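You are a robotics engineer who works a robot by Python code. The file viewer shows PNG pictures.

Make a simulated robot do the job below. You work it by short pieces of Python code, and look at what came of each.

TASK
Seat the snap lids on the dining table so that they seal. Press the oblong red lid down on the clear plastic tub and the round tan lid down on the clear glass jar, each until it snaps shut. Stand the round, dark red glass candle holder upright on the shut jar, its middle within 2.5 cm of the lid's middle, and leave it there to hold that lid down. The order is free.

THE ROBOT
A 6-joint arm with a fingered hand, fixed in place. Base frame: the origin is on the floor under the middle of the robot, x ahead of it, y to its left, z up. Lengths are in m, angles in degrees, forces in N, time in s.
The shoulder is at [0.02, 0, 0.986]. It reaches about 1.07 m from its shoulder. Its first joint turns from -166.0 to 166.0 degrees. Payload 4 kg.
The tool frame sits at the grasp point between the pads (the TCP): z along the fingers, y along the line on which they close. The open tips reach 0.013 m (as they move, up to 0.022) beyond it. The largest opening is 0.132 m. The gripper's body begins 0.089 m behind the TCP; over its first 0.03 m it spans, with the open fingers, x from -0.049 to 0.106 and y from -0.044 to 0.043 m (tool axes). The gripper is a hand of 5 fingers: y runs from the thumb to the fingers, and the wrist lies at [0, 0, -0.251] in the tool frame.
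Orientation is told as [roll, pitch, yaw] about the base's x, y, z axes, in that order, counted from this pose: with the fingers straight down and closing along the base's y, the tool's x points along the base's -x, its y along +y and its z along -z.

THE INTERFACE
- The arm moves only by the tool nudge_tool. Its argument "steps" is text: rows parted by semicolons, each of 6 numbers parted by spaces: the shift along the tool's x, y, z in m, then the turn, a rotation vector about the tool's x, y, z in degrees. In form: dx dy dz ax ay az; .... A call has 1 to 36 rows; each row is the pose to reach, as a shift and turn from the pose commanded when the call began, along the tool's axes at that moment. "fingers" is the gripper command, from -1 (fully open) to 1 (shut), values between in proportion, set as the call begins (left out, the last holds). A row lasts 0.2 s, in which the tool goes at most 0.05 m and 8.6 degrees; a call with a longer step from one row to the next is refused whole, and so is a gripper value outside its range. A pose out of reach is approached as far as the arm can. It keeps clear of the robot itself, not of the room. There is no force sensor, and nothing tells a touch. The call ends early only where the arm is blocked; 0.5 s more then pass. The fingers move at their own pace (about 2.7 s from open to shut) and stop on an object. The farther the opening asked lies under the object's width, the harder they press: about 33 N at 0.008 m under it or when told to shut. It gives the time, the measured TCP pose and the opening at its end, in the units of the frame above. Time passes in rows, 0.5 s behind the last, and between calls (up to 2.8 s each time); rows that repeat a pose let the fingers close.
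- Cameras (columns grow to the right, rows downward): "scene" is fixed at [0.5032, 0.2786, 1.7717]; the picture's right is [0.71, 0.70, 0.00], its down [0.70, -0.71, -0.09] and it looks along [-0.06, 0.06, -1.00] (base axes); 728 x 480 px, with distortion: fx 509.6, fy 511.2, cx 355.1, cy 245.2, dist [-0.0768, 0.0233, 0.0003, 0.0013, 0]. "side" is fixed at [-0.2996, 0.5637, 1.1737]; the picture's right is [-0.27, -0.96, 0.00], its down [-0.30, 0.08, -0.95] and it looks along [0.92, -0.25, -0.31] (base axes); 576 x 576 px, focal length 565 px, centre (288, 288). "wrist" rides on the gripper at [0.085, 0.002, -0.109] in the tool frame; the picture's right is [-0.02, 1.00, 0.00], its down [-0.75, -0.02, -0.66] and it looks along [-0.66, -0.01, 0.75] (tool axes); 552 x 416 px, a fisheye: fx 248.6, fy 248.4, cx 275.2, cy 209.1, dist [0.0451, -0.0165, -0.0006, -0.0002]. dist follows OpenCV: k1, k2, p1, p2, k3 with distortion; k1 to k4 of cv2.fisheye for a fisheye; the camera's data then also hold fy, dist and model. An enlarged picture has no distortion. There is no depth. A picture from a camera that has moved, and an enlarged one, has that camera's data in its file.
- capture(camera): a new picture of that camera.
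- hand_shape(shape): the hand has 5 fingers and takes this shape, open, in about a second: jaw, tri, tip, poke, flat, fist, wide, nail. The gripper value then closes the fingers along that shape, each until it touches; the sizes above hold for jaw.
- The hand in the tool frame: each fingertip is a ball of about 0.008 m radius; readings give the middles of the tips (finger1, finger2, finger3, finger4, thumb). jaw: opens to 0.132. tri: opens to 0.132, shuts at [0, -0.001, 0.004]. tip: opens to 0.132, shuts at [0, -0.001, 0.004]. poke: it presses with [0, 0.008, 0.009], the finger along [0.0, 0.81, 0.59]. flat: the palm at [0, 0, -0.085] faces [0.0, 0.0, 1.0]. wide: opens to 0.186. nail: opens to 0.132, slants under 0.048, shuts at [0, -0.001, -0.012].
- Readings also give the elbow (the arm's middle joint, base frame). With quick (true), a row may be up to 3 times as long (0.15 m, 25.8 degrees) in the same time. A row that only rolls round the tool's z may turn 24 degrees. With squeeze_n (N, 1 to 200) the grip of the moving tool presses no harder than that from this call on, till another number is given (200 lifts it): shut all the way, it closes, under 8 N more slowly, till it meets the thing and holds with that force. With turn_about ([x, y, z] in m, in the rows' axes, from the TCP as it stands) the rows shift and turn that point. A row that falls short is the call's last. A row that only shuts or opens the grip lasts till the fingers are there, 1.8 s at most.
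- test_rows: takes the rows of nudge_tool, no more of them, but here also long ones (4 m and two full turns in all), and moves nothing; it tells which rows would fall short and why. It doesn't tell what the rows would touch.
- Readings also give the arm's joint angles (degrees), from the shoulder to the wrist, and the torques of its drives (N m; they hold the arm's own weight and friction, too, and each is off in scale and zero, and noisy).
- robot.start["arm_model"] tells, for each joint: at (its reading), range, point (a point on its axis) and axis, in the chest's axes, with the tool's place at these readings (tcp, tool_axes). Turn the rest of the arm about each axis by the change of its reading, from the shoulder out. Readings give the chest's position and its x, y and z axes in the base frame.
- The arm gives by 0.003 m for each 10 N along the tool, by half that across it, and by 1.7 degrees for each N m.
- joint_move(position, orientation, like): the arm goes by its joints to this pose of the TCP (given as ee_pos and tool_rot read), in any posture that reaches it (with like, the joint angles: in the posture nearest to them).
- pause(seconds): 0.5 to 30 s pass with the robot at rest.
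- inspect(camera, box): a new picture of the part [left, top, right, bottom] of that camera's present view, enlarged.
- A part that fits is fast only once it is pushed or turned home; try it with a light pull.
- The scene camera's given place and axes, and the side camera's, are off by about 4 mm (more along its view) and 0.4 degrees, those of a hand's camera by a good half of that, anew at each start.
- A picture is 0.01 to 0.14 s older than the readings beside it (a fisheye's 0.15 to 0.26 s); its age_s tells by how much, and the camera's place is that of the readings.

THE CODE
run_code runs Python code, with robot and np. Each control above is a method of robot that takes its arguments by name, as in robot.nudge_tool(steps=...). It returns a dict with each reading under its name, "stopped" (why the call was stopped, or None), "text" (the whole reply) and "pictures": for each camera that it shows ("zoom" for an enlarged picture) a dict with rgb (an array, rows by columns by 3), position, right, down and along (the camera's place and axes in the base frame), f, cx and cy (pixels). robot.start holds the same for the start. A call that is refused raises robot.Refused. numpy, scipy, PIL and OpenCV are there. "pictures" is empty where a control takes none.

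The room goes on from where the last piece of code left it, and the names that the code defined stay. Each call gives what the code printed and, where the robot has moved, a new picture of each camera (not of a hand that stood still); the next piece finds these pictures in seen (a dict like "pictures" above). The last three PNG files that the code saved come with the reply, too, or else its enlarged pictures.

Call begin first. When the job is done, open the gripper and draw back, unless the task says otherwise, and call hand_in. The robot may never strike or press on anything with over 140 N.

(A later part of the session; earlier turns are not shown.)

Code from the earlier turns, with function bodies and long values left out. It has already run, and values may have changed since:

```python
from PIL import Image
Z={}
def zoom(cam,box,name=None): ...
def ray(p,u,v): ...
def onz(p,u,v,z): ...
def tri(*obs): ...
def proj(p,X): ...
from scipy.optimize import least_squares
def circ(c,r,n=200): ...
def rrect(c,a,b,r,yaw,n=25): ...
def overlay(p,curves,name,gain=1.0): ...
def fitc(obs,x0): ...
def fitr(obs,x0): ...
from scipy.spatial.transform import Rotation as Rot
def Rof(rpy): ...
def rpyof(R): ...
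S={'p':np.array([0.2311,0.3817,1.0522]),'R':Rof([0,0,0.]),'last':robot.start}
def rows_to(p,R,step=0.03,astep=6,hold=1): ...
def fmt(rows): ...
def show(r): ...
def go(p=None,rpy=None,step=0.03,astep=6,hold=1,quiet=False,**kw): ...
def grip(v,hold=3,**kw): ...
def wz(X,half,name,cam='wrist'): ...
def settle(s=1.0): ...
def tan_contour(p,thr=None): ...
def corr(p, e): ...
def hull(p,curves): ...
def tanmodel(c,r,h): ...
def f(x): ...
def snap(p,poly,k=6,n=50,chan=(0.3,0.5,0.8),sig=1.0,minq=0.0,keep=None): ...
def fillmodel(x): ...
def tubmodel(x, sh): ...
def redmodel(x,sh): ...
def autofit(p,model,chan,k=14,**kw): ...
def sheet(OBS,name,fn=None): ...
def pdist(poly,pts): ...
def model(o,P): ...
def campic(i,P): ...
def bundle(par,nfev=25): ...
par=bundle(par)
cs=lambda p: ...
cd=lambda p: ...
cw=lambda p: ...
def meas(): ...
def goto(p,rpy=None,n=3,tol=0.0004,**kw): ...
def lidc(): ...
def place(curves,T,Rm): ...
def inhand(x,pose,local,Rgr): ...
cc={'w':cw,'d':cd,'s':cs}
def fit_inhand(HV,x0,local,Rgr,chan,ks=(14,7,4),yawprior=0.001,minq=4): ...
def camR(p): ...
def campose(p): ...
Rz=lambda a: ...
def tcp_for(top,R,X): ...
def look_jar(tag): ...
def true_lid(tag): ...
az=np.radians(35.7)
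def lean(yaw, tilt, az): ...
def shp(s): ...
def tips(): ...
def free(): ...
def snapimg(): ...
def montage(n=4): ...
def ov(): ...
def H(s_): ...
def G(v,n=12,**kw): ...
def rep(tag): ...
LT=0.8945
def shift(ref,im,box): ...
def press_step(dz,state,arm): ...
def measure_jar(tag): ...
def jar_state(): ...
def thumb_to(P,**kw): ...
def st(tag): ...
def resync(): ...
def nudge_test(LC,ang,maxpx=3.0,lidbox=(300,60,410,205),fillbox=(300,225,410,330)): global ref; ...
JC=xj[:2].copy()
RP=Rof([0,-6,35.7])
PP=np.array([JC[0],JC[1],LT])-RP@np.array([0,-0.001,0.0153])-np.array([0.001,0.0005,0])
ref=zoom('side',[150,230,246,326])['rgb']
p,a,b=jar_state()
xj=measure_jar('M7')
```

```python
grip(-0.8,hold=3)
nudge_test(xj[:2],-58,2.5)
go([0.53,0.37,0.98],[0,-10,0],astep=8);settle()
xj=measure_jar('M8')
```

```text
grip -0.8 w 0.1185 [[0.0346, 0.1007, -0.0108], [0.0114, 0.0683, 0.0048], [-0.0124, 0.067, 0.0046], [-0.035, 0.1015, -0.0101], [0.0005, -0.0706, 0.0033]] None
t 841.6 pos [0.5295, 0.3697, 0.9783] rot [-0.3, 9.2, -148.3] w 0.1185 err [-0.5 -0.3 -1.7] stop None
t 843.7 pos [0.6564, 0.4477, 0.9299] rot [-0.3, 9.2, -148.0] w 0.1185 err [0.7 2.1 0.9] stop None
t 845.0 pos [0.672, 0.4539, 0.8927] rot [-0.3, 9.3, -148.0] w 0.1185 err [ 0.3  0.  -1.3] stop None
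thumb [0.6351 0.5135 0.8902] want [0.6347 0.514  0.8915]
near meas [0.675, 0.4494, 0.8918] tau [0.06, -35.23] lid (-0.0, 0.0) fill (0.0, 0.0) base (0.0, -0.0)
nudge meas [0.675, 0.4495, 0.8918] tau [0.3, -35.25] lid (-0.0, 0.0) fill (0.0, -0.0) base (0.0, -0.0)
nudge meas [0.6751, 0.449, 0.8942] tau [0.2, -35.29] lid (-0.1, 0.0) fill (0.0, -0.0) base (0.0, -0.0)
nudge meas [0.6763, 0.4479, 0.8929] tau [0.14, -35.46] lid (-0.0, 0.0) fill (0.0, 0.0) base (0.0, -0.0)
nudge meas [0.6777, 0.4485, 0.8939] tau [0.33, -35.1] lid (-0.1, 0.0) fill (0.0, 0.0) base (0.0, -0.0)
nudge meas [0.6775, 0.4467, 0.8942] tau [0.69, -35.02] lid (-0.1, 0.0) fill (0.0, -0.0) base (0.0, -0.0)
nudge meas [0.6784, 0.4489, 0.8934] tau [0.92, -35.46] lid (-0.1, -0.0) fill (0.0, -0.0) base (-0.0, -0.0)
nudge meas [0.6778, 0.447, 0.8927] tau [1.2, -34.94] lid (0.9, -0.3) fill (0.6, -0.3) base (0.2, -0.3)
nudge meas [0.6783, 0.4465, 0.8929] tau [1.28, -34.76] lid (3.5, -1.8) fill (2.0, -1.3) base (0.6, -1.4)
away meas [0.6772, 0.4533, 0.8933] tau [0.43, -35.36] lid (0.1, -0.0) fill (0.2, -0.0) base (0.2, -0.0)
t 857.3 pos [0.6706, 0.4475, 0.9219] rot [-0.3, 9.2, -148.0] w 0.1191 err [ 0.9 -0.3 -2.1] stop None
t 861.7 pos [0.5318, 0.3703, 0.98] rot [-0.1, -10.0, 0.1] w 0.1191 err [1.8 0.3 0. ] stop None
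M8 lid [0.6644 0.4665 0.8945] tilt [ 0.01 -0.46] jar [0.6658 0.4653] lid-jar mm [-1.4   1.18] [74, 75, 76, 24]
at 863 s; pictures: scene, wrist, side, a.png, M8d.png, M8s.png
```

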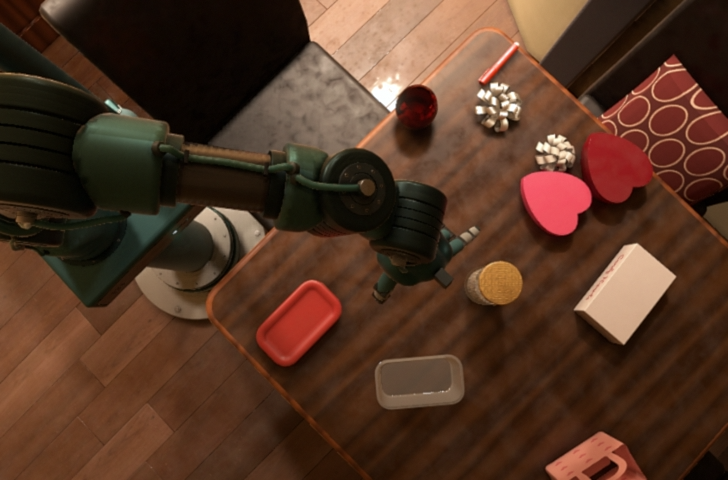

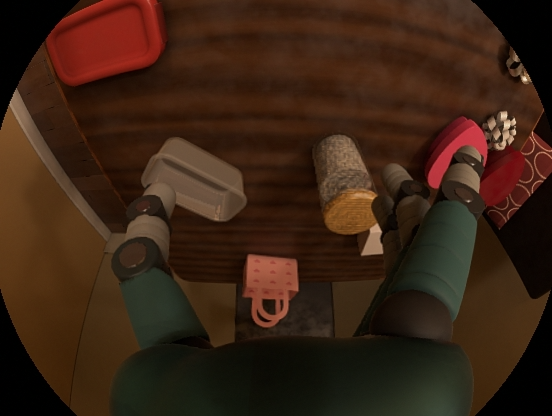

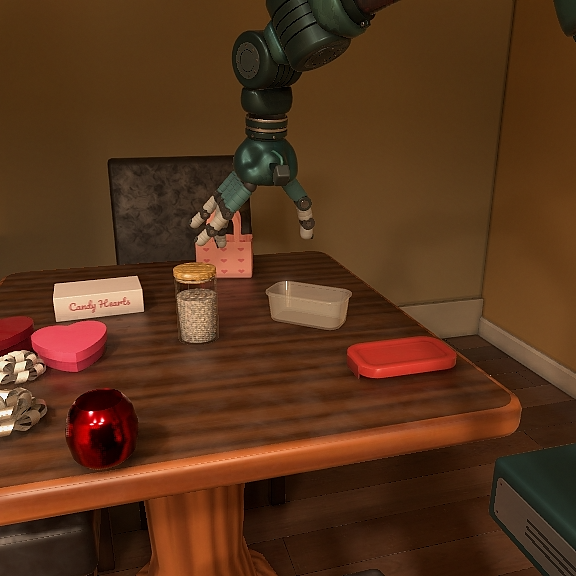

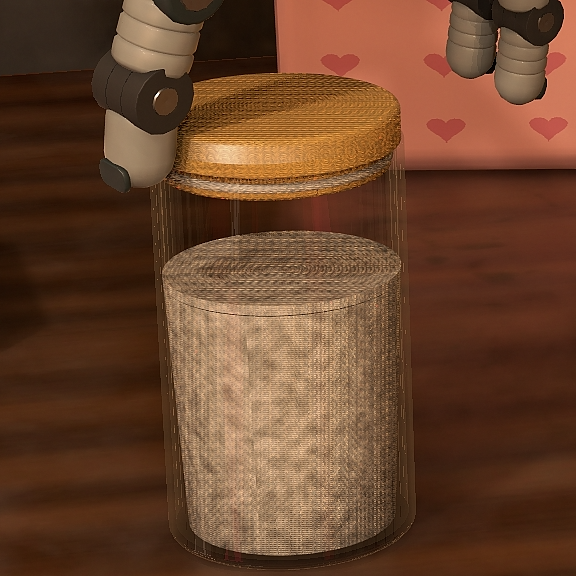

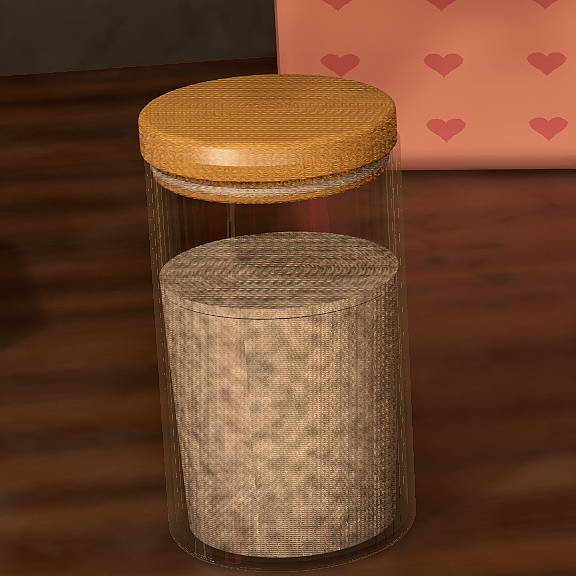

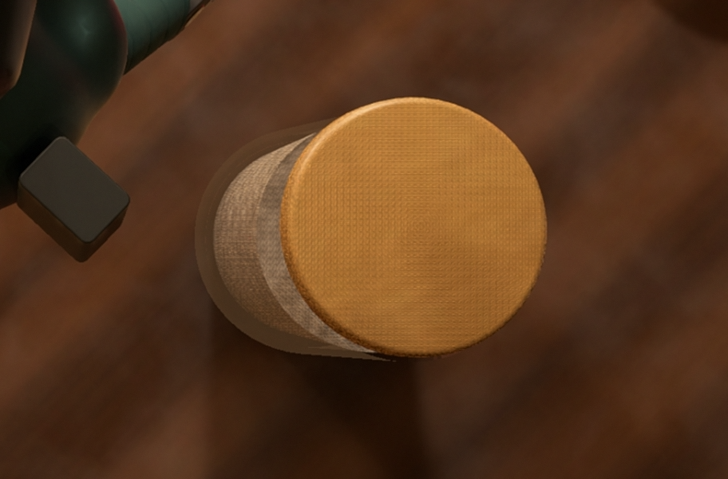

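```python
H('jaw');grip(-0.92,hold=3)
go([0.36,0.42,1.0],[0,0,0]);settle()
def fit_tub(pics,x0):
    x=np.array(x0,float)
    for k in(12,5,3):
        pts=[snap(p,hull(cc[c](p),tubmodel(x,par['ts'])),k,80,chan=(0.1,.5,.8),minq=3,keep=(lambda q,n:n[1]<0.2) if c=='d' else None) for c,p in pics]
        x=least_squares(lambda x:np.concatenate([pdist(hull(cc[c](p),tubmodel(x,par['ts'])),q) for (c,p),q in zip(pics,pts)]),x,loss='cauchy',x_scale=[.001,.001,1]).x
    return x
def fit_red(pics,x0,rs=None):
    x=np.array(x0,float);rs=par['rs'] if rs is None else rs
    for k in(12,5,3):
        pts=[snap(p,hull(cc[c](p),redmodel(x,rs)),k,80,chan=(1,-1.2,0),minq=3) for c,p in pics]
        x=least_squares(lambda x:np.concatenate([pdist(hull(cc[c](p),redmodel(x,rs)),q) for (c,p),q in zip(pics,pts)]),x,loss='cauchy',x_scale=[.001,.001,1]).x
    return x
XT=fit_tub([('s',zoom('scene',[360,342,480,422],'s_tub4')),('d',zoom('side',[255,258,355,358],'d_tub4'))],par['tub1']);print(XT,par['tub1'])
XR=fit_red([('s',zoom('scene',[248,272,352,374],'s_red4'))],par['red']);print(XR,par['red'])
RR=Rof([0,0,XR[2]])
go([0.44,0.22,0.93],RR,astep=8)
go([XR[0],XR[1],0.84],RR,step=0.02);settle()
print(S['last']['joint angles'])
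p=wz(np.r_[XR[:2],0.785],125,'r4');overlay(cw(p),redmodel(XR,par['rs'])[2:],'a')
print(fit_red([('w',p)],XR),campose(p)[0])
```

```text
grip -0.92 w 0.1275 [[0.0355, 0.067, 0.0068], [0.0122, 0.0666, 0.0071], [-0.0122, 0.0672, 0.007], [-0.0348, 0.0672, 0.0067], [-0.0008, -0.0619, 0.008]] None
t 866.5 pos [0.3608, 0.4214, 0.9959] rot [-0.1, -0.4, 0.2] w 0.1277 err [ 0.8  1.4 -4.1] stop None
[ 0.6958  0.2453 49.3018] [ 0.6958  0.2453 49.3222]
[ 0.4602  0.1605 90.0226] [ 0.4602  0.1606 89.8618]
t 870.3 pos [0.4413, 0.2206, 0.9258] rot [-0.1, -0.1, 90.2] w 0.1277 err [ 1.3  0.6 -4.2] stop None
t 872.1 pos [0.4618, 0.1611, 0.8393] rot [-0.2, 0.0, 90.1] w 0.1277 err [ 1.6  0.6 -0.7] stop None
[-20.2, 27.4, 0.0, 120.4, 0.2, 32.1, -160.1]
[ 0.4605  0.1599 89.9098] [0.4632 0.1609 0.839 ]
at 873 s; pictures: scene, wrist, side, s_red4.png, r4.png, a.png
```

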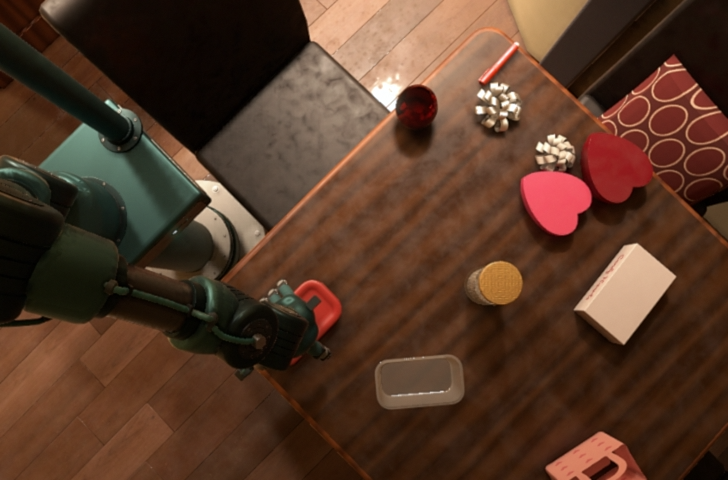

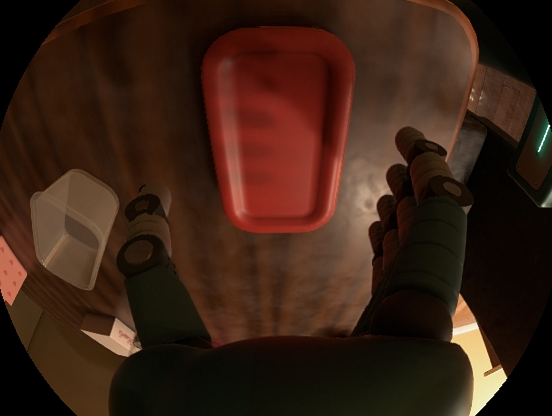

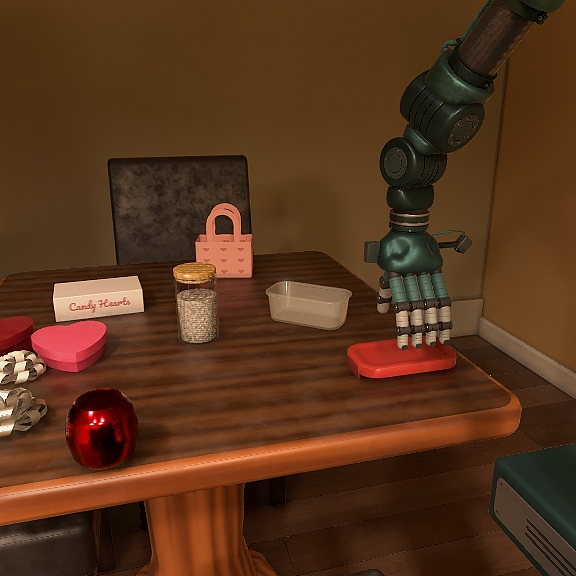

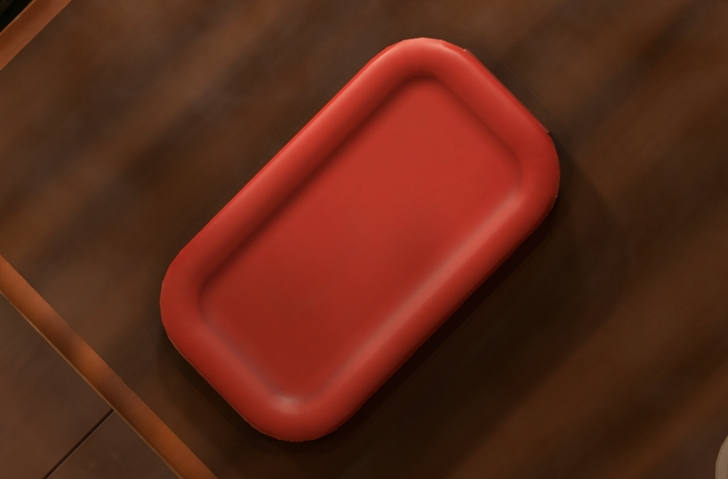

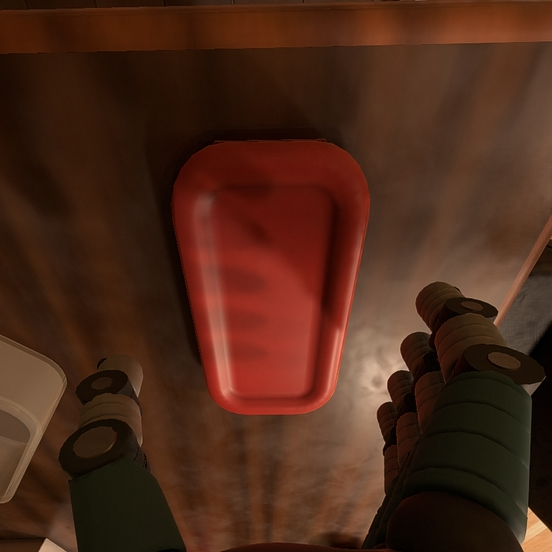

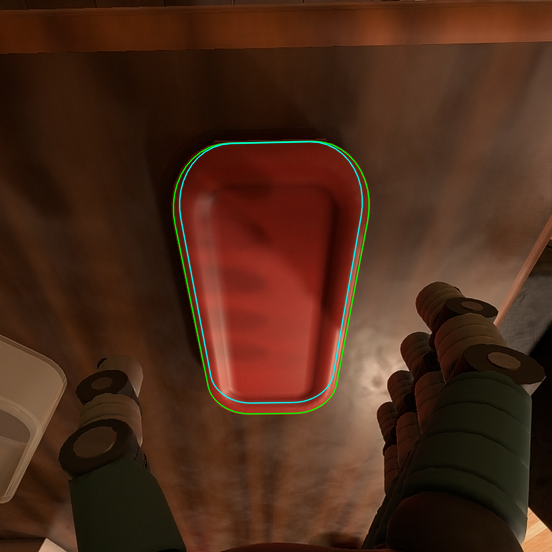

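```python
def pose_est():
    a,R=campose(robot.capture(camera='wrist')['pictures']['wrist']);pm,Rm=meas()
    return (a+pm)/2,Rot.from_matrix([R,Rm]).mean().as_matrix()
grip(-1,hold=3)
PG=np.array([XR[0]-0.001,XR[1],0.7835])
go(PG+[-0.0012,-0.0003,0.02],step=0.012);settle(.5);pe,Re=pose_est();print(pe,rpyof(Re))
go(S['p']+np.r_[0.7*(PG-pe)[:2],-0.012],step=0.006);settle(.5);pe,Re=pose_est();print(pe,rpyof(Re))
go(S['p']+np.r_[0.5*(PG-pe)[:2],(PG-pe)[2]],step=0.004);settle(.5);pe,Re=pose_est();print(pe,rpyof(Re))
grip(-0.65,hold=3,squeeze_n=10)
grip(0.0,hold=8,squeeze_n=10);settle(.5)
PGR,RGR=pose_est();print(PGR,rpyof(RGR))
p=wz(PGR,150,'a')
p=zoom('side',[340,300,465,425],'b')
```

```text
grip -1 w 0.1319 [[0.035, 0.0738, 0.0048], [0.0118, 0.0744, 0.0055], [-0.0119, 0.0741, 0.006], [-0.0354, 0.0744, 0.0047], [-0.0001, -0.0762, 0.0028]] None
t 875.4 pos [0.4599, 0.1596, 0.8015] rot [-0.2, 0.0, 90.1] w 0.1319 err [ 1.9 -0.6 -2. ] stop None
[0.4602 0.1602 0.8015] [-0.2009 -0.0021 90.1304]
t 876.9 pos [0.4606, 0.1607, 0.7907] rot [-0.2, 0.0, 90.1] w 0.1319 err [ 3.3  0.3 -0.8] stop None
[0.4603 0.1606 0.7902] [-0.2076  0.0509 90.1315]
t 878.4 pos [0.4585, 0.161, 0.7838] rot [-0.2, 0.0, 90.1] w 0.1319 err [ 1.7  0.6 -1. ] stop None
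[0.4601 0.1607 0.7836] [-0.2487  0.033  90.1142]
grip -0.65 w 0.1089 [[0.0349, 0.0615, 0.0047], [0.0118, 0.0616, 0.0044], [-0.0125, 0.0617, 0.0058], [-0.0352, 0.0622, 0.0054], [0.0002, -0.0641, 0.0027]] None
grip 0.0 w 0.0901 [[0.0346, 0.0511, 0.0054], [0.012, 0.0513, 0.0051], [-0.0117, 0.0525, 0.0042], [-0.0347, 0.0514, 0.0053], [-0.0001, -0.0595, 0.0034]] None
[0.46   0.1607 0.7837] [-0.263   0.0341 90.1137]
at 884 s; pictures: scene, wrist, side, a.png, b.png
```

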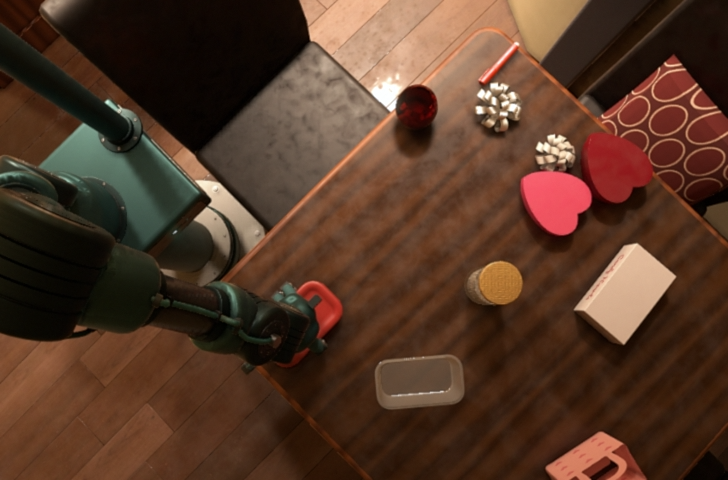

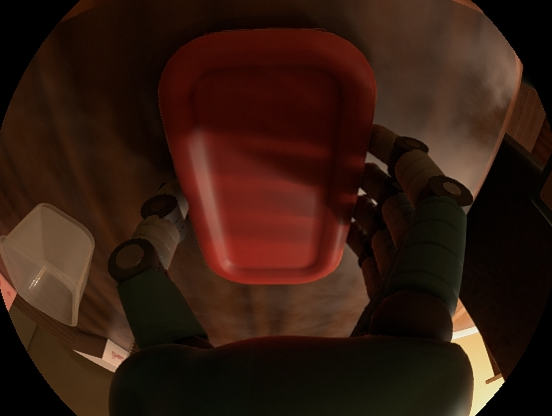

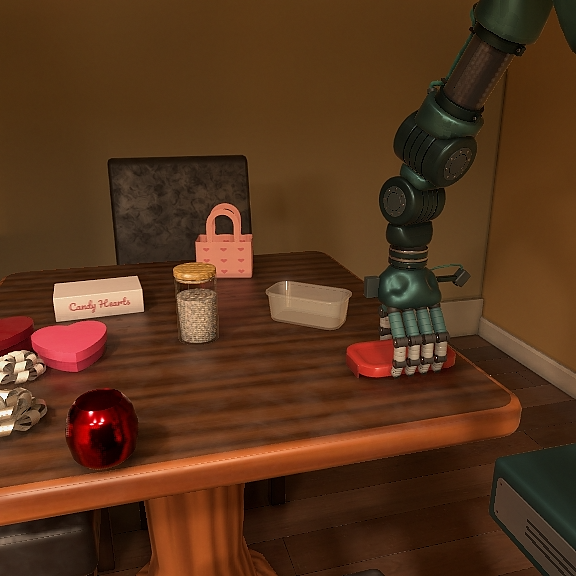

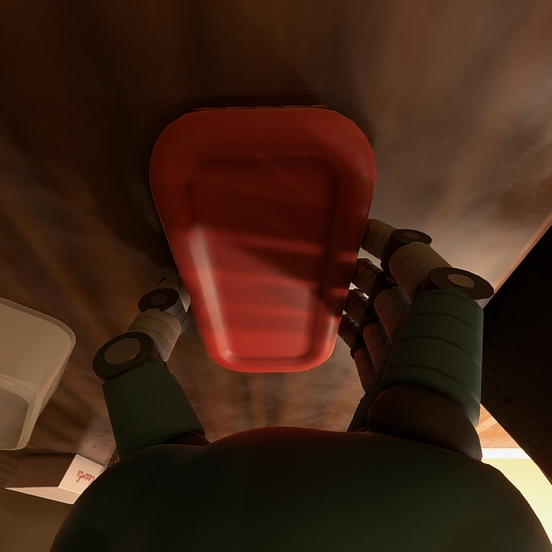

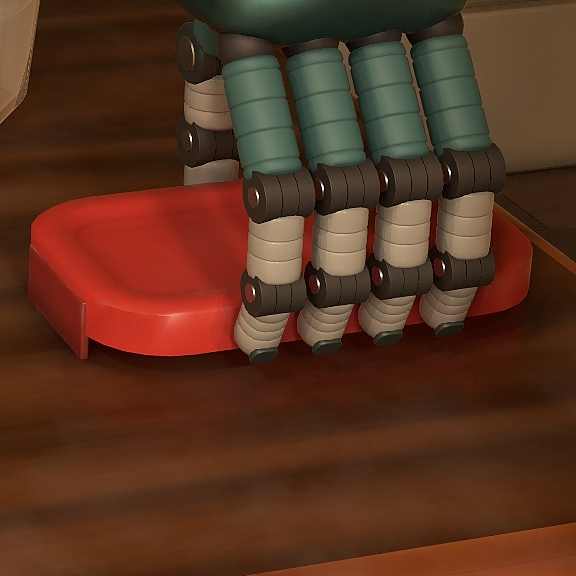

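```python
go(S['p']+[0,0,0.02],step=0.005)
go([0.48,0.22,0.90],Rof([0,0,75]),step=0.02);settle()
def hpics(tag,hw=150,hs=62):
    pe,Re=pose_est()
    pw=wz(pe+Re@[0.02,0,0],hw,tag+'w');a,R=campose(pw);pw['pose']=(a,rpyof(R))
    pd_=wz(pe,hs,tag+'d',cam='side');pd_['pose']=(pe,rpyof(Re))
    return [('w',pw),('d',pd_)]
HV=hpics('g1')
go([0.50,0.25,0.90],Rof([0,0,0]),step=0.02,astep=7);settle()
HV+=hpics('g2')
rs=par['rs'];REDL=redmodel([0,0,0],np.r_[0,rs[1:]])
RgrR=Rz(-XR[2])@RGR
x0=np.r_[RGR.T@(np.r_[XR[:2],rs[0]]-PGR)+[0,-0.002,0],0,0,0];print(x0)
XHR=fit_inhand(HV,x0,REDL,RgrR,(1,-1.2,0),ks=(14,8,5,4),yawprior=1,minq=3)
overlay(cd(Z['g2d']),inhand(XHR,Z['g2d']['pose'],REDL[2:],RgrR),'b')
overlay(cw(Z['g2w']),inhand(XHR,Z['g2w']['pose'],REDL[2:],RgrR),'c')
```

```text
t 884.9 pos [0.4576, 0.1611, 0.8047] rot [-0.2, 0.0, 90.1] w 0.0895 err [ 0.8  0.7 -0.1] stop None
t 886.5 pos [0.4826, 0.2214, 0.9007] rot [-0.1, 0.0, 75.1] w 0.0895 err [2.6 1.4 0.7] stop None
t 890.0 pos [0.501, 0.251, 0.8985] rot [0.1, -0.2, 0.0] w 0.0895 err [ 1.   1.  -1.5] stop None
[ 0.0001 -0.0022 -0.0033  0.      0.      0.    ]
inhand [ 0.     -0.0032 -0.0037] [ 0.3302 -0.1022 -0.0918] nuis [[-0.      0.      0.    ]
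 [-0.0001  0.0007 -0.0001]
 [-0.     -0.      0.    ]
 [-0.0003 -0.0003 -0.0007]]
at 891 s; pictures: scene, wrist, side, a.png, b.png, c.png
```

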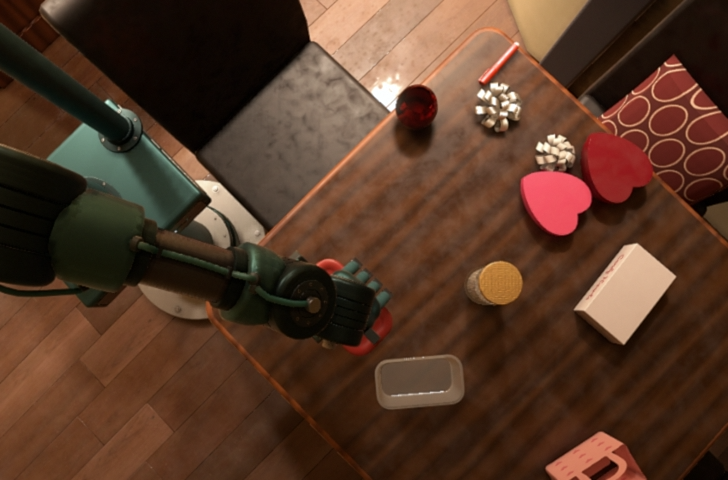

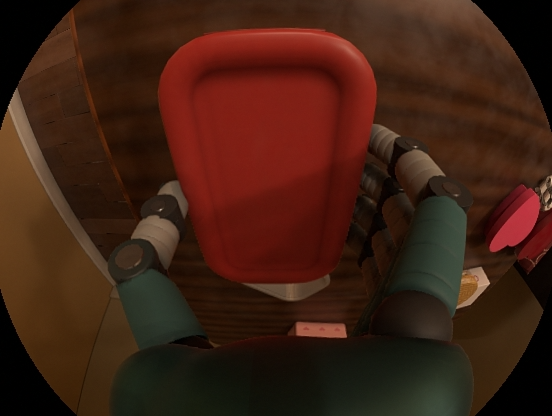

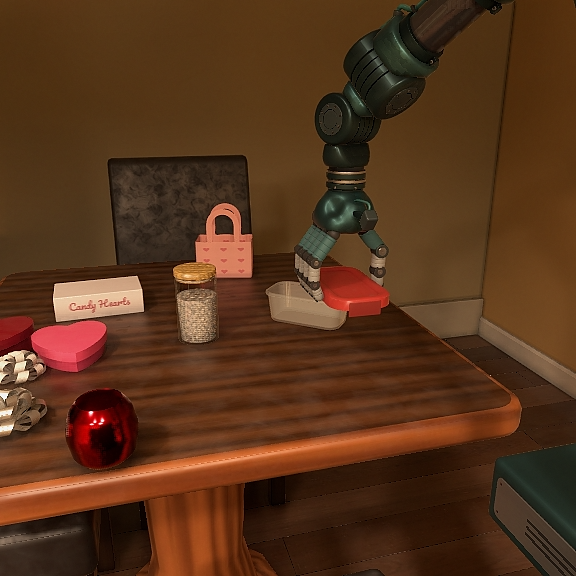

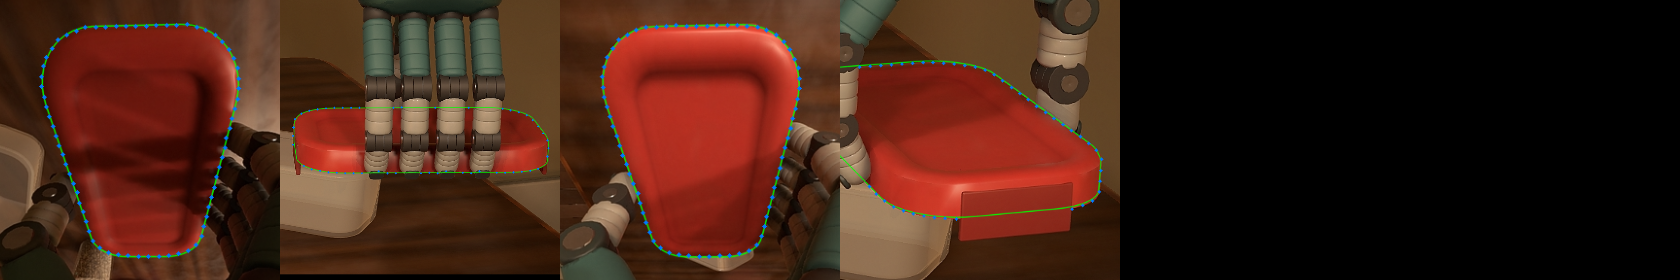

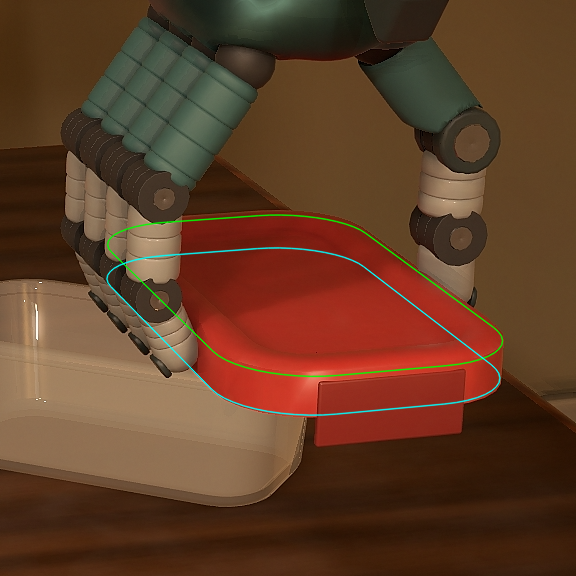

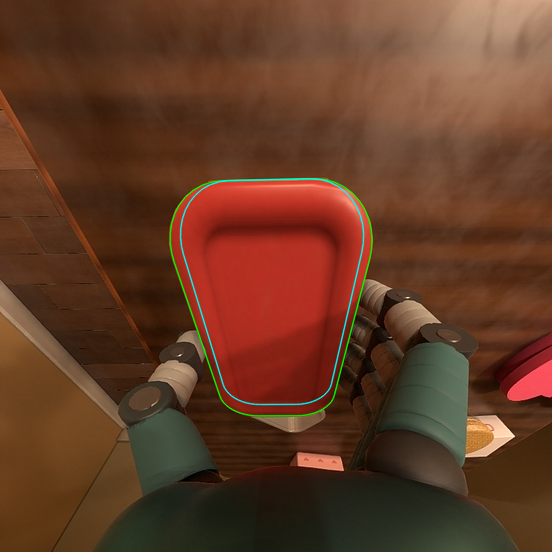

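```python
XT=fit_tub([('s',zoom('scene',[360,342,480,422],'s_tub4'))],XT);print(XT)
RTUB=Rz(XT[2])@Rot.from_rotvec(XHR[3:6]).as_matrix().T@RgrR;print(rpyof(RTUB))
go([0.62,0.235,0.90],RTUB,step=0.02,astep=7)
P=tcp_for([XT[0],XT[1],0.8201+0.026+0.012],RTUB,XHR)
go(P+[0,0,0.015],RTUB,step=0.015)
go(P,RTUB,step=0.005);settle()
def look_tub(tag):
    pe,Re=pose_est()
    pd_=zoom('side',[255,240,365,350],tag+'d');pd_['pose']=(pe,rpyof(Re))
    ps=zoom('scene',[360,332,490,432],tag+'s');ps['pose']=pd_['pose']
    L=inhand(XHR,pd_['pose'],REDL,RgrR);T=tubmodel(XT,par['ts'])
    print('lid by pose',pe+Re@XHR[:3],'minus tub mm',((pe+Re@XHR[:3])[:2]-XT[:2])*1000,'rot',rpyof(Re)-rpyof(RTUB),S['last']['joint torques'])
    overlay(cd(pd_),[L[2],L[3],T[1]],'a',1.3);overlay(cs(ps),[L[2],L[3],T[1]],'b',1.3)
    pw=wz(pe+Re@[0.03,0,0.02],150,None);a,R=campose(pw)
    overlay(cw(pw),inhand(XHR,(a,rpyof(R)),REDL,RgrR)[2:]+[T[1]],'c',1.5)
look_tub('T1')
```

```text
[ 0.6959  0.2453 49.3039]
[-0.5929  0.1371 49.4863]
t 893.1 pos [0.6224, 0.237, 0.8968] rot [-0.7, 0.3, 49.5] w 0.0894 err [ 2.4  2.  -3.2] stop None
t 894.6 pos [0.6943, 0.2487, 0.868] rot [-0.6, 0.4, 49.5] w 0.0894 err [ 0.8  1.4 -1.4] stop None
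t 895.7 pos [0.6963, 0.2489, 0.8537] rot [-0.8, 0.2, 49.4] w 0.0894 err [ 2.8  1.6 -0.7] stop None
lid by pose [0.6987 0.2469 0.8578] minus tub mm [2.8234 1.5881] rot [-0.1804  0.0984 -0.0936] [0.28, -33.72, 1.02, -8.82, 0.05, 0.07, 0.13]
at 897 s; pictures: scene, wrist, side, a.png, b.png, c.png
```

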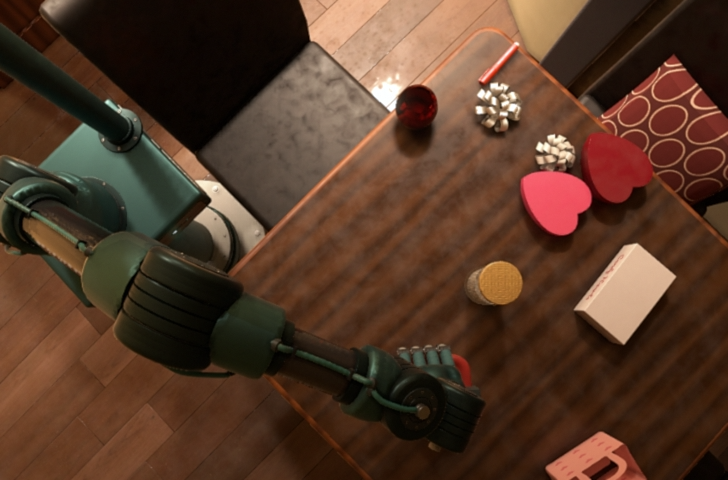

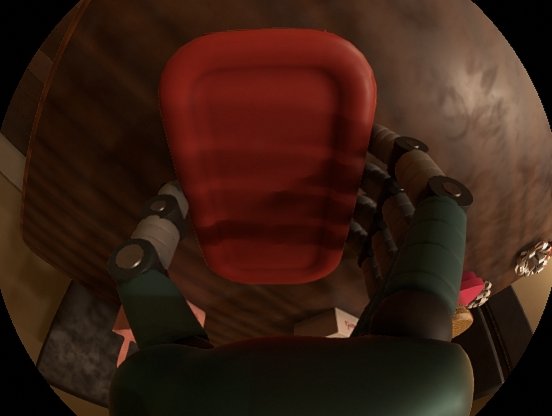

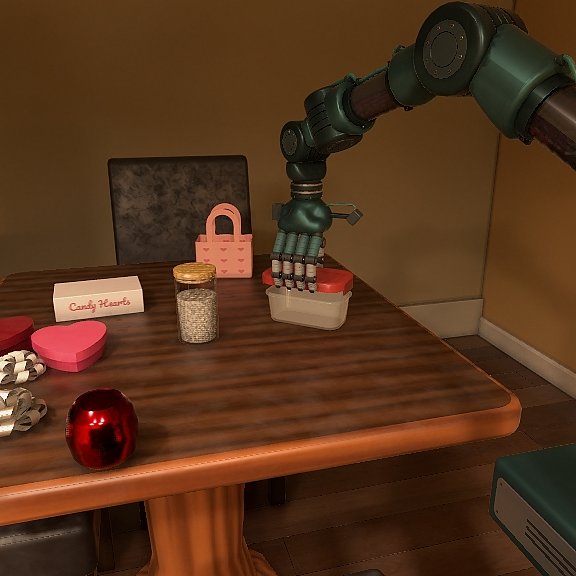

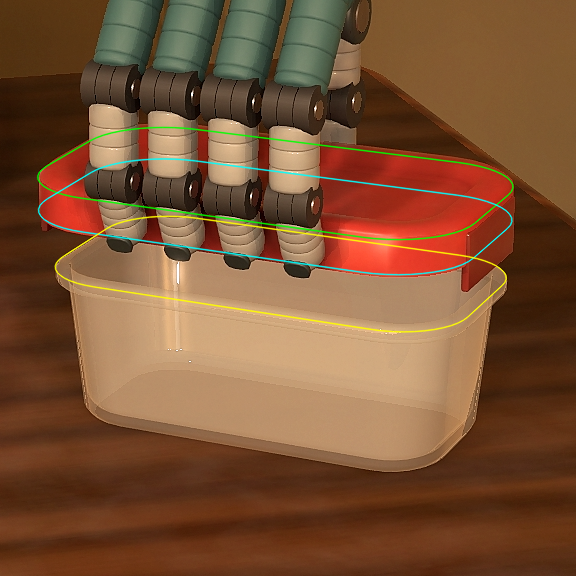

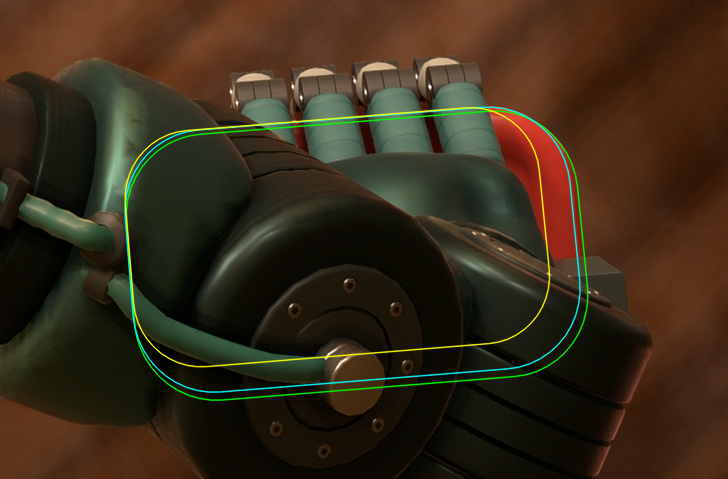

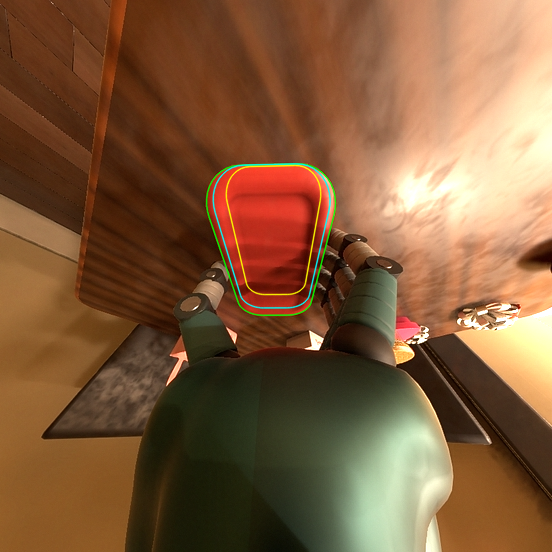

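```python
def true_red(tag):
    pics=[('d',Z[tag+'d']),('s',Z[tag+'s'])];pose=pics[0][1]['pose'];e=np.zeros(3)
    L=inhand(XHR,pose,REDL,RgrR)
    for k in(9,5,3):
        Hs=lambda e:[hull(cc[c](p),[a+e for a in L]) for c,p in pics]
        pts=[snap(p,h,k,140,chan=(1,-1.4,0),minq=12) for (c,p),h in zip(pics,Hs(e))]
        e=least_squares(lambda e:np.r_[np.concatenate([pdist(h,q) for h,q in zip(Hs(e),pts) if len(q)]),e/.001],e,loss='cauchy',x_scale=.001).x
    top=pose[0]+Rof(pose[1])@XHR[:3]+e
    d_=top[:2]-XT[:2]
    print('true top',top,'minus tub mm',d_*1000,'along/across',(Rz(-XT[2])@np.r_[d_,0])[:2]*1000,'e',e*1000,[len(q) for q in pts])
    return top
t=true_red('T1')
go(S['p']+np.r_[XT[:2]-t[:2],-0.004],step=0.002);settle()
look_tub('T2');t=true_red('T2')
go(S['p']+np.r_[0.7*(XT[:2]-t[:2]),-0.006],step=0.002);settle()
look_tub('T3');t=true_red('T3')
```

```text
true top [0.6983 0.2467 0.8569] minus tub mm [2.4415 1.4703] along/across [ 2.7067 -0.8924] e [-0.3819 -0.1178 -0.8781] [66, 21]
t 897.7 pos [0.6926, 0.2456, 0.8489] rot [-0.8, 0.2, 49.4] w 0.0894 err [ 1.6 -0.3 -1.5] stop None
lid by pose [0.6955 0.244  0.8524] minus tub mm [-0.372  -1.2368] rot [-0.1686  0.086  -0.004 ] [0.29, -33.62, 0.94, -8.86, 0.04, 0.06, 0.13]
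true top [0.6954 0.2443 0.8519] minus tub mm [-0.4267 -1.0037] along/across [-1.0392 -0.3309] e [-0.0547  0.2331 -0.5097] [66, 21]
t 899.8 pos [0.6943, 0.2475, 0.8433] rot [-0.8, 0.2, 49.4] w 0.0894 err [ 3.   0.9 -1.1] stop None
lid by pose [0.6963 0.2456 0.8477] minus tub mm [0.4585 0.3607] rot [-0.1787  0.1338 -0.0744] [0.38, -33.68, 0.97, -8.79, 0.04, 0.07, 0.12]
true top [0.6963 0.2457 0.8464] minus tub mm [0.4766 0.4386] along/across [ 0.6433 -0.0754] e [ 0.0181  0.0779 -1.2555] [67, 21]
at 901 s; pictures: scene, wrist, side, a.png, b.png, c.png
```

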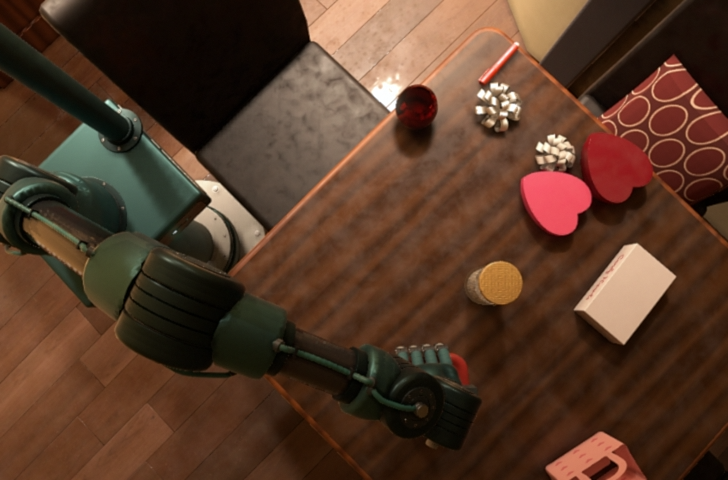

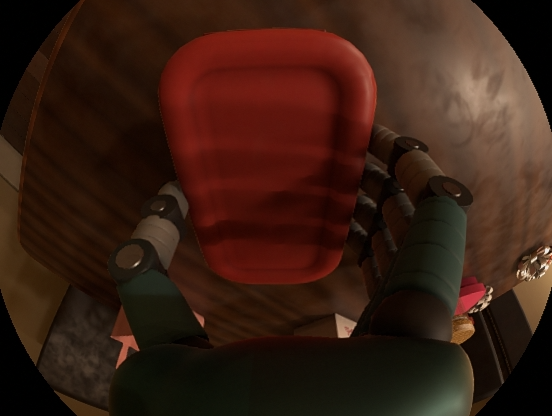

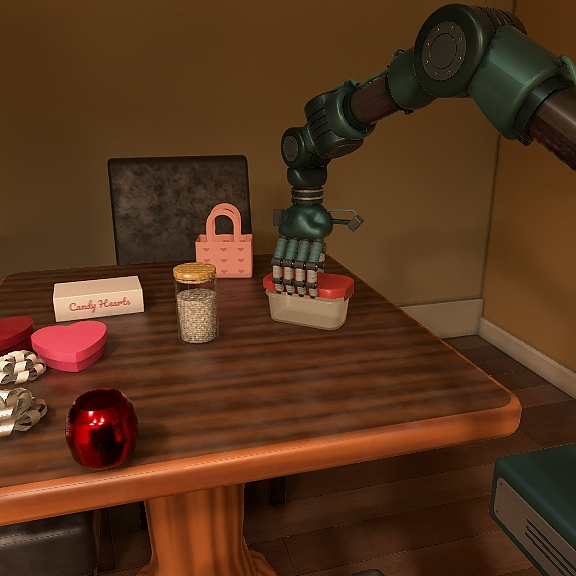

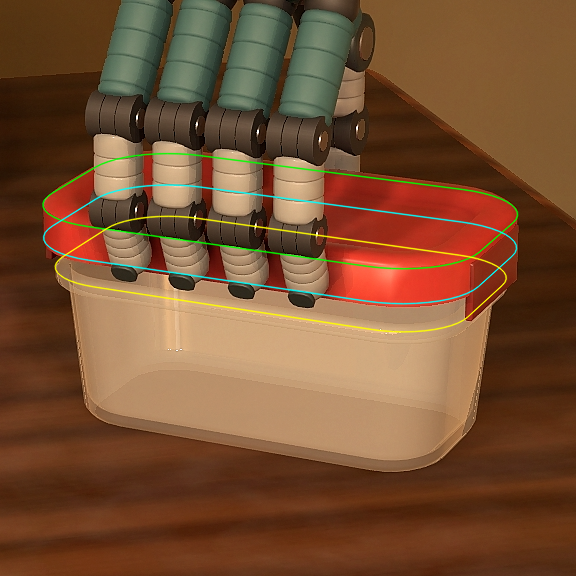

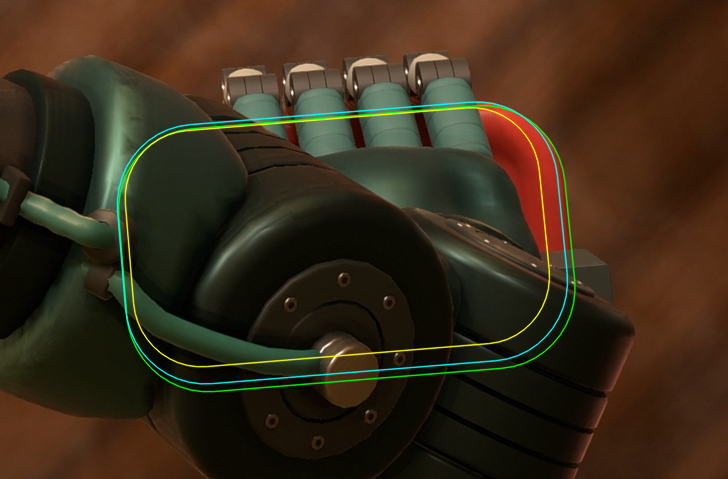

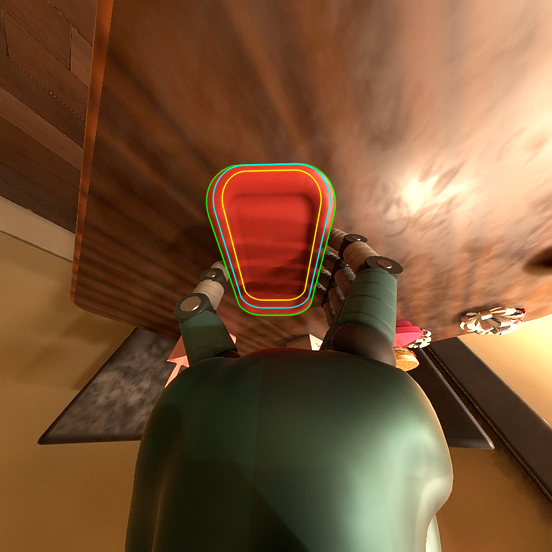

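```python
tz=np.mean([settle(.5)['joint torques'] for i in range(3)],0)
ref=zoom('side',[255,240,365,350])['rgb']
def tub_step(dv,hold=3):
    r=go(S['p']+dv,step=0.001,quiet=True,hold=hold)
    p=zoom('side',[255,240,365,350])
    F=(r['joint torques'][1]-tz[1])/.72;F2=(r['joint torques'][3]-tz[3])/.34
    pe,Re=pose_est();top=pe+Re@XHR[:3]
    b=shift(ref,p['rgb'],(70,370,490,480))
    print('cmd %.4f top'%S['p'][2],top,'off',((top[:2]-XT[:2])*1000).round(1),'F %.1f %.1f'%(F,F2),'tub px',b,'w',r['width'])
    return (F+F2)/2,b,p
for i in range(13):
    F,b,p=tub_step(np.array([0,0,-0.002]))
    if F>1.2 or abs(b[0])>4:break
look_tub('T4');t=true_red('T4')
```

```text
cmd 0.8424 top [0.6956 0.2448 0.8447] off [-0.2 -0.5] F 0.0 -0.1 tub px (-0.0, 0.0, 1.0) w 0.0887
cmd 0.8404 top [0.6962 0.2446 0.8425] off [ 0.3 -0.6] F -0.2 -0.2 tub px (-0.0, 0.0, 1.0) w 0.0887
cmd 0.8384 top [0.6948 0.2433 0.8399] off [-1.1 -2. ] F 0.0 -0.3 tub px (0.8, 0.2, 1.0) w 0.0887
cmd 0.8364 top [0.6952 0.2451 0.8391] off [-0.7 -0.2] F -0.2 0.1 tub px (0.8, 0.2, 1.0) w 0.0887
cmd 0.8344 top [0.6961 0.2463 0.8382] off [0.3 1. ] F -0.1 -0.0 tub px (0.0, -0.2, 1.0) w 0.089
cmd 0.8324 top [0.6961 0.245  0.8355] off [ 0.2 -0.2] F -0.7 0.6 tub px (-0.2, -0.8, 1.0) w 0.089
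cmd 0.8304 top [0.6953 0.2456 0.8327] off [-0.6  0.3] F -0.5 0.3 tub px (0.1, 0.4, 1.0) w 0.089
cmd 0.8284 top [0.6956 0.246  0.8307] off [-0.2  0.8] F -0.4 0.1 tub px (-1.6, -0.0, 1.0) w 0.089
cmd 0.8264 top [0.6969 0.2453 0.8286] off [1. 0.] F -0.3 0.6 tub px (-1.4, -0.2, 1.0) w 0.089
cmd 0.8244 top [0.695  0.2445 0.8267] off [-0.9 -0.8] F 2.7 2.7 tub px (0.4, 0.2, 1.0) w 0.0889
lid by pose [0.695  0.2445 0.8267] minus tub mm [-0.8837 -0.8031] rot [ 0.0119  0.0703 -0.1767] [0.79, -31.71, 1.0, -7.86, 0.09, 0.36, 0.14]
true top [0.6954 0.2447 0.8272] minus tub mm [-0.463  -0.5344] along/across [-0.7071  0.0026] e [0.4206 0.2687 0.5555] [67, 21]
at 915 s; pictures: scene, wrist, side, a.png, b.png, c.png
```

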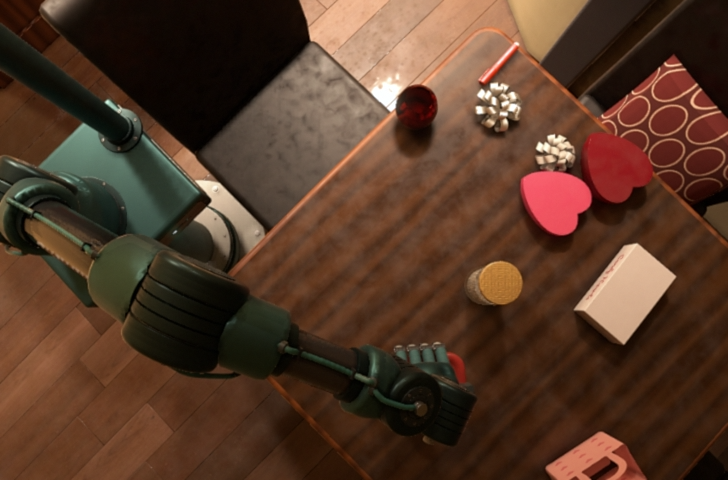

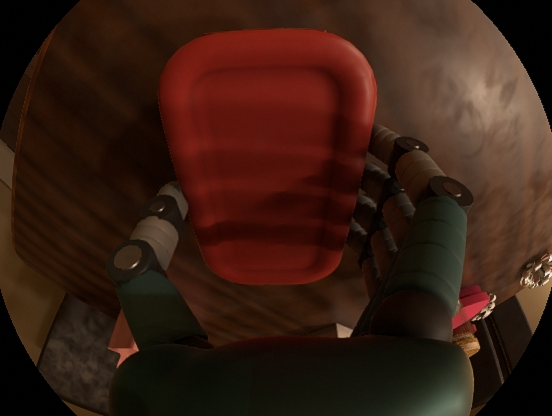

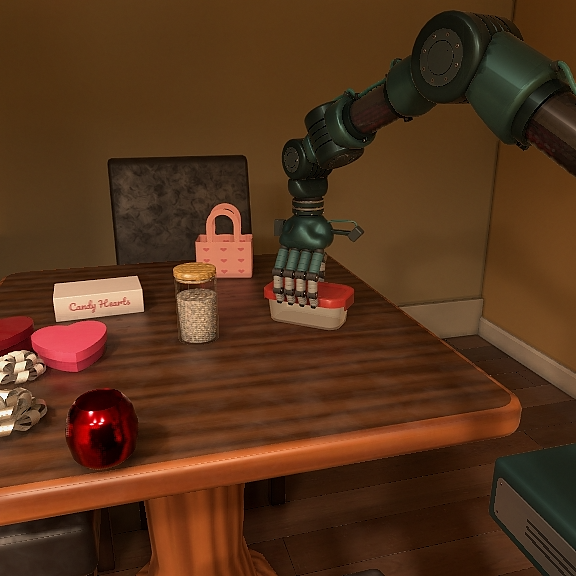

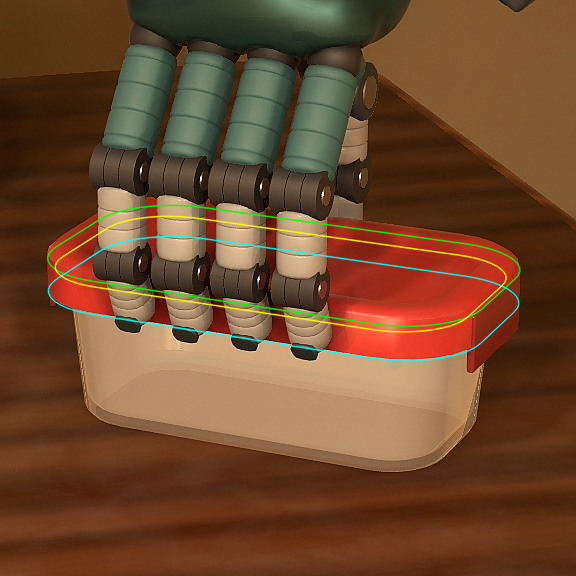

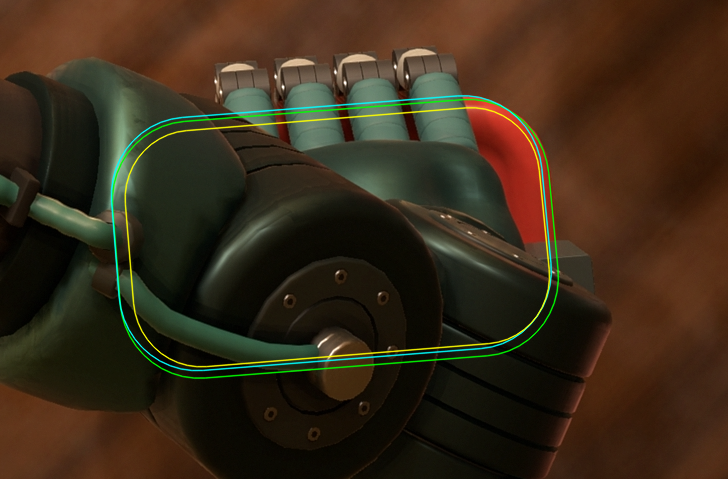

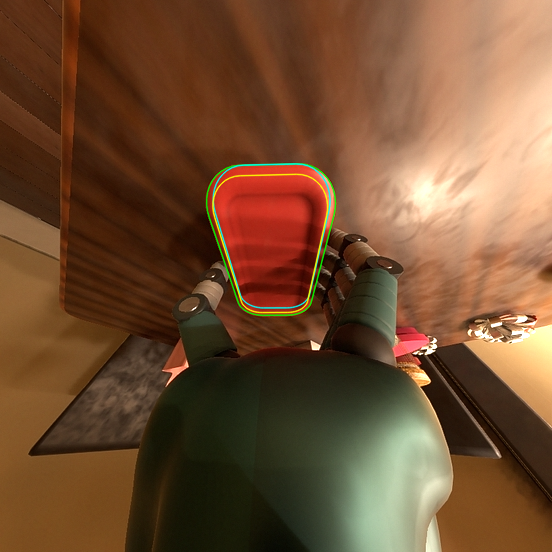

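```python
settle(1)
for i in range(4):
    F,b,p=tub_step(np.array([0,0,0.0015]))
Image.fromarray(p['rgb']).save('a.png')
for i in range(3):
    F,b,p=tub_step(np.array([0,0,-0.0016]))
```

```text
cmd 0.8259 top [0.6955 0.2442 0.8279] off [-0.3 -1.1] F -0.6 -0.4 tub px (1.1, 0.2, 1.0) w 0.0889
cmd 0.8274 top [0.6959 0.2456 0.8311] off [-0.   0.3] F 0.5 0.2 tub px (1.1, 0.2, 1.0) w 0.0889
cmd 0.8289 top [0.6965 0.2462 0.833 ] off [0.6 0.9] F 0.2 0.6 tub px (0.6, -0.1, 1.0) w 0.0891
cmd 0.8304 top [0.6956 0.2442 0.833 ] off [-0.2 -1.1] F 0.1 0.1 tub px (0.7, -0.1, 1.0) w 0.0891
cmd 0.8288 top [0.695  0.2447 0.831 ] off [-0.9 -0.5] F -0.4 -0.0 tub px (0.7, -0.1, 1.0) w 0.0891
cmd 0.8272 top [0.696  0.2451 0.8307] off [ 0.2 -0.2] F -0.7 1.0 tub px (0.6, -0.0, 1.0) w 0.0891
cmd 0.8256 top [0.6968 0.2453 0.827 ] off [ 1. -0.] F -0.2 1.6 tub px (0.4, 0.1, 1.0) w 0.0891
at 924 s; pictures: scene, wrist, side, a.png
```

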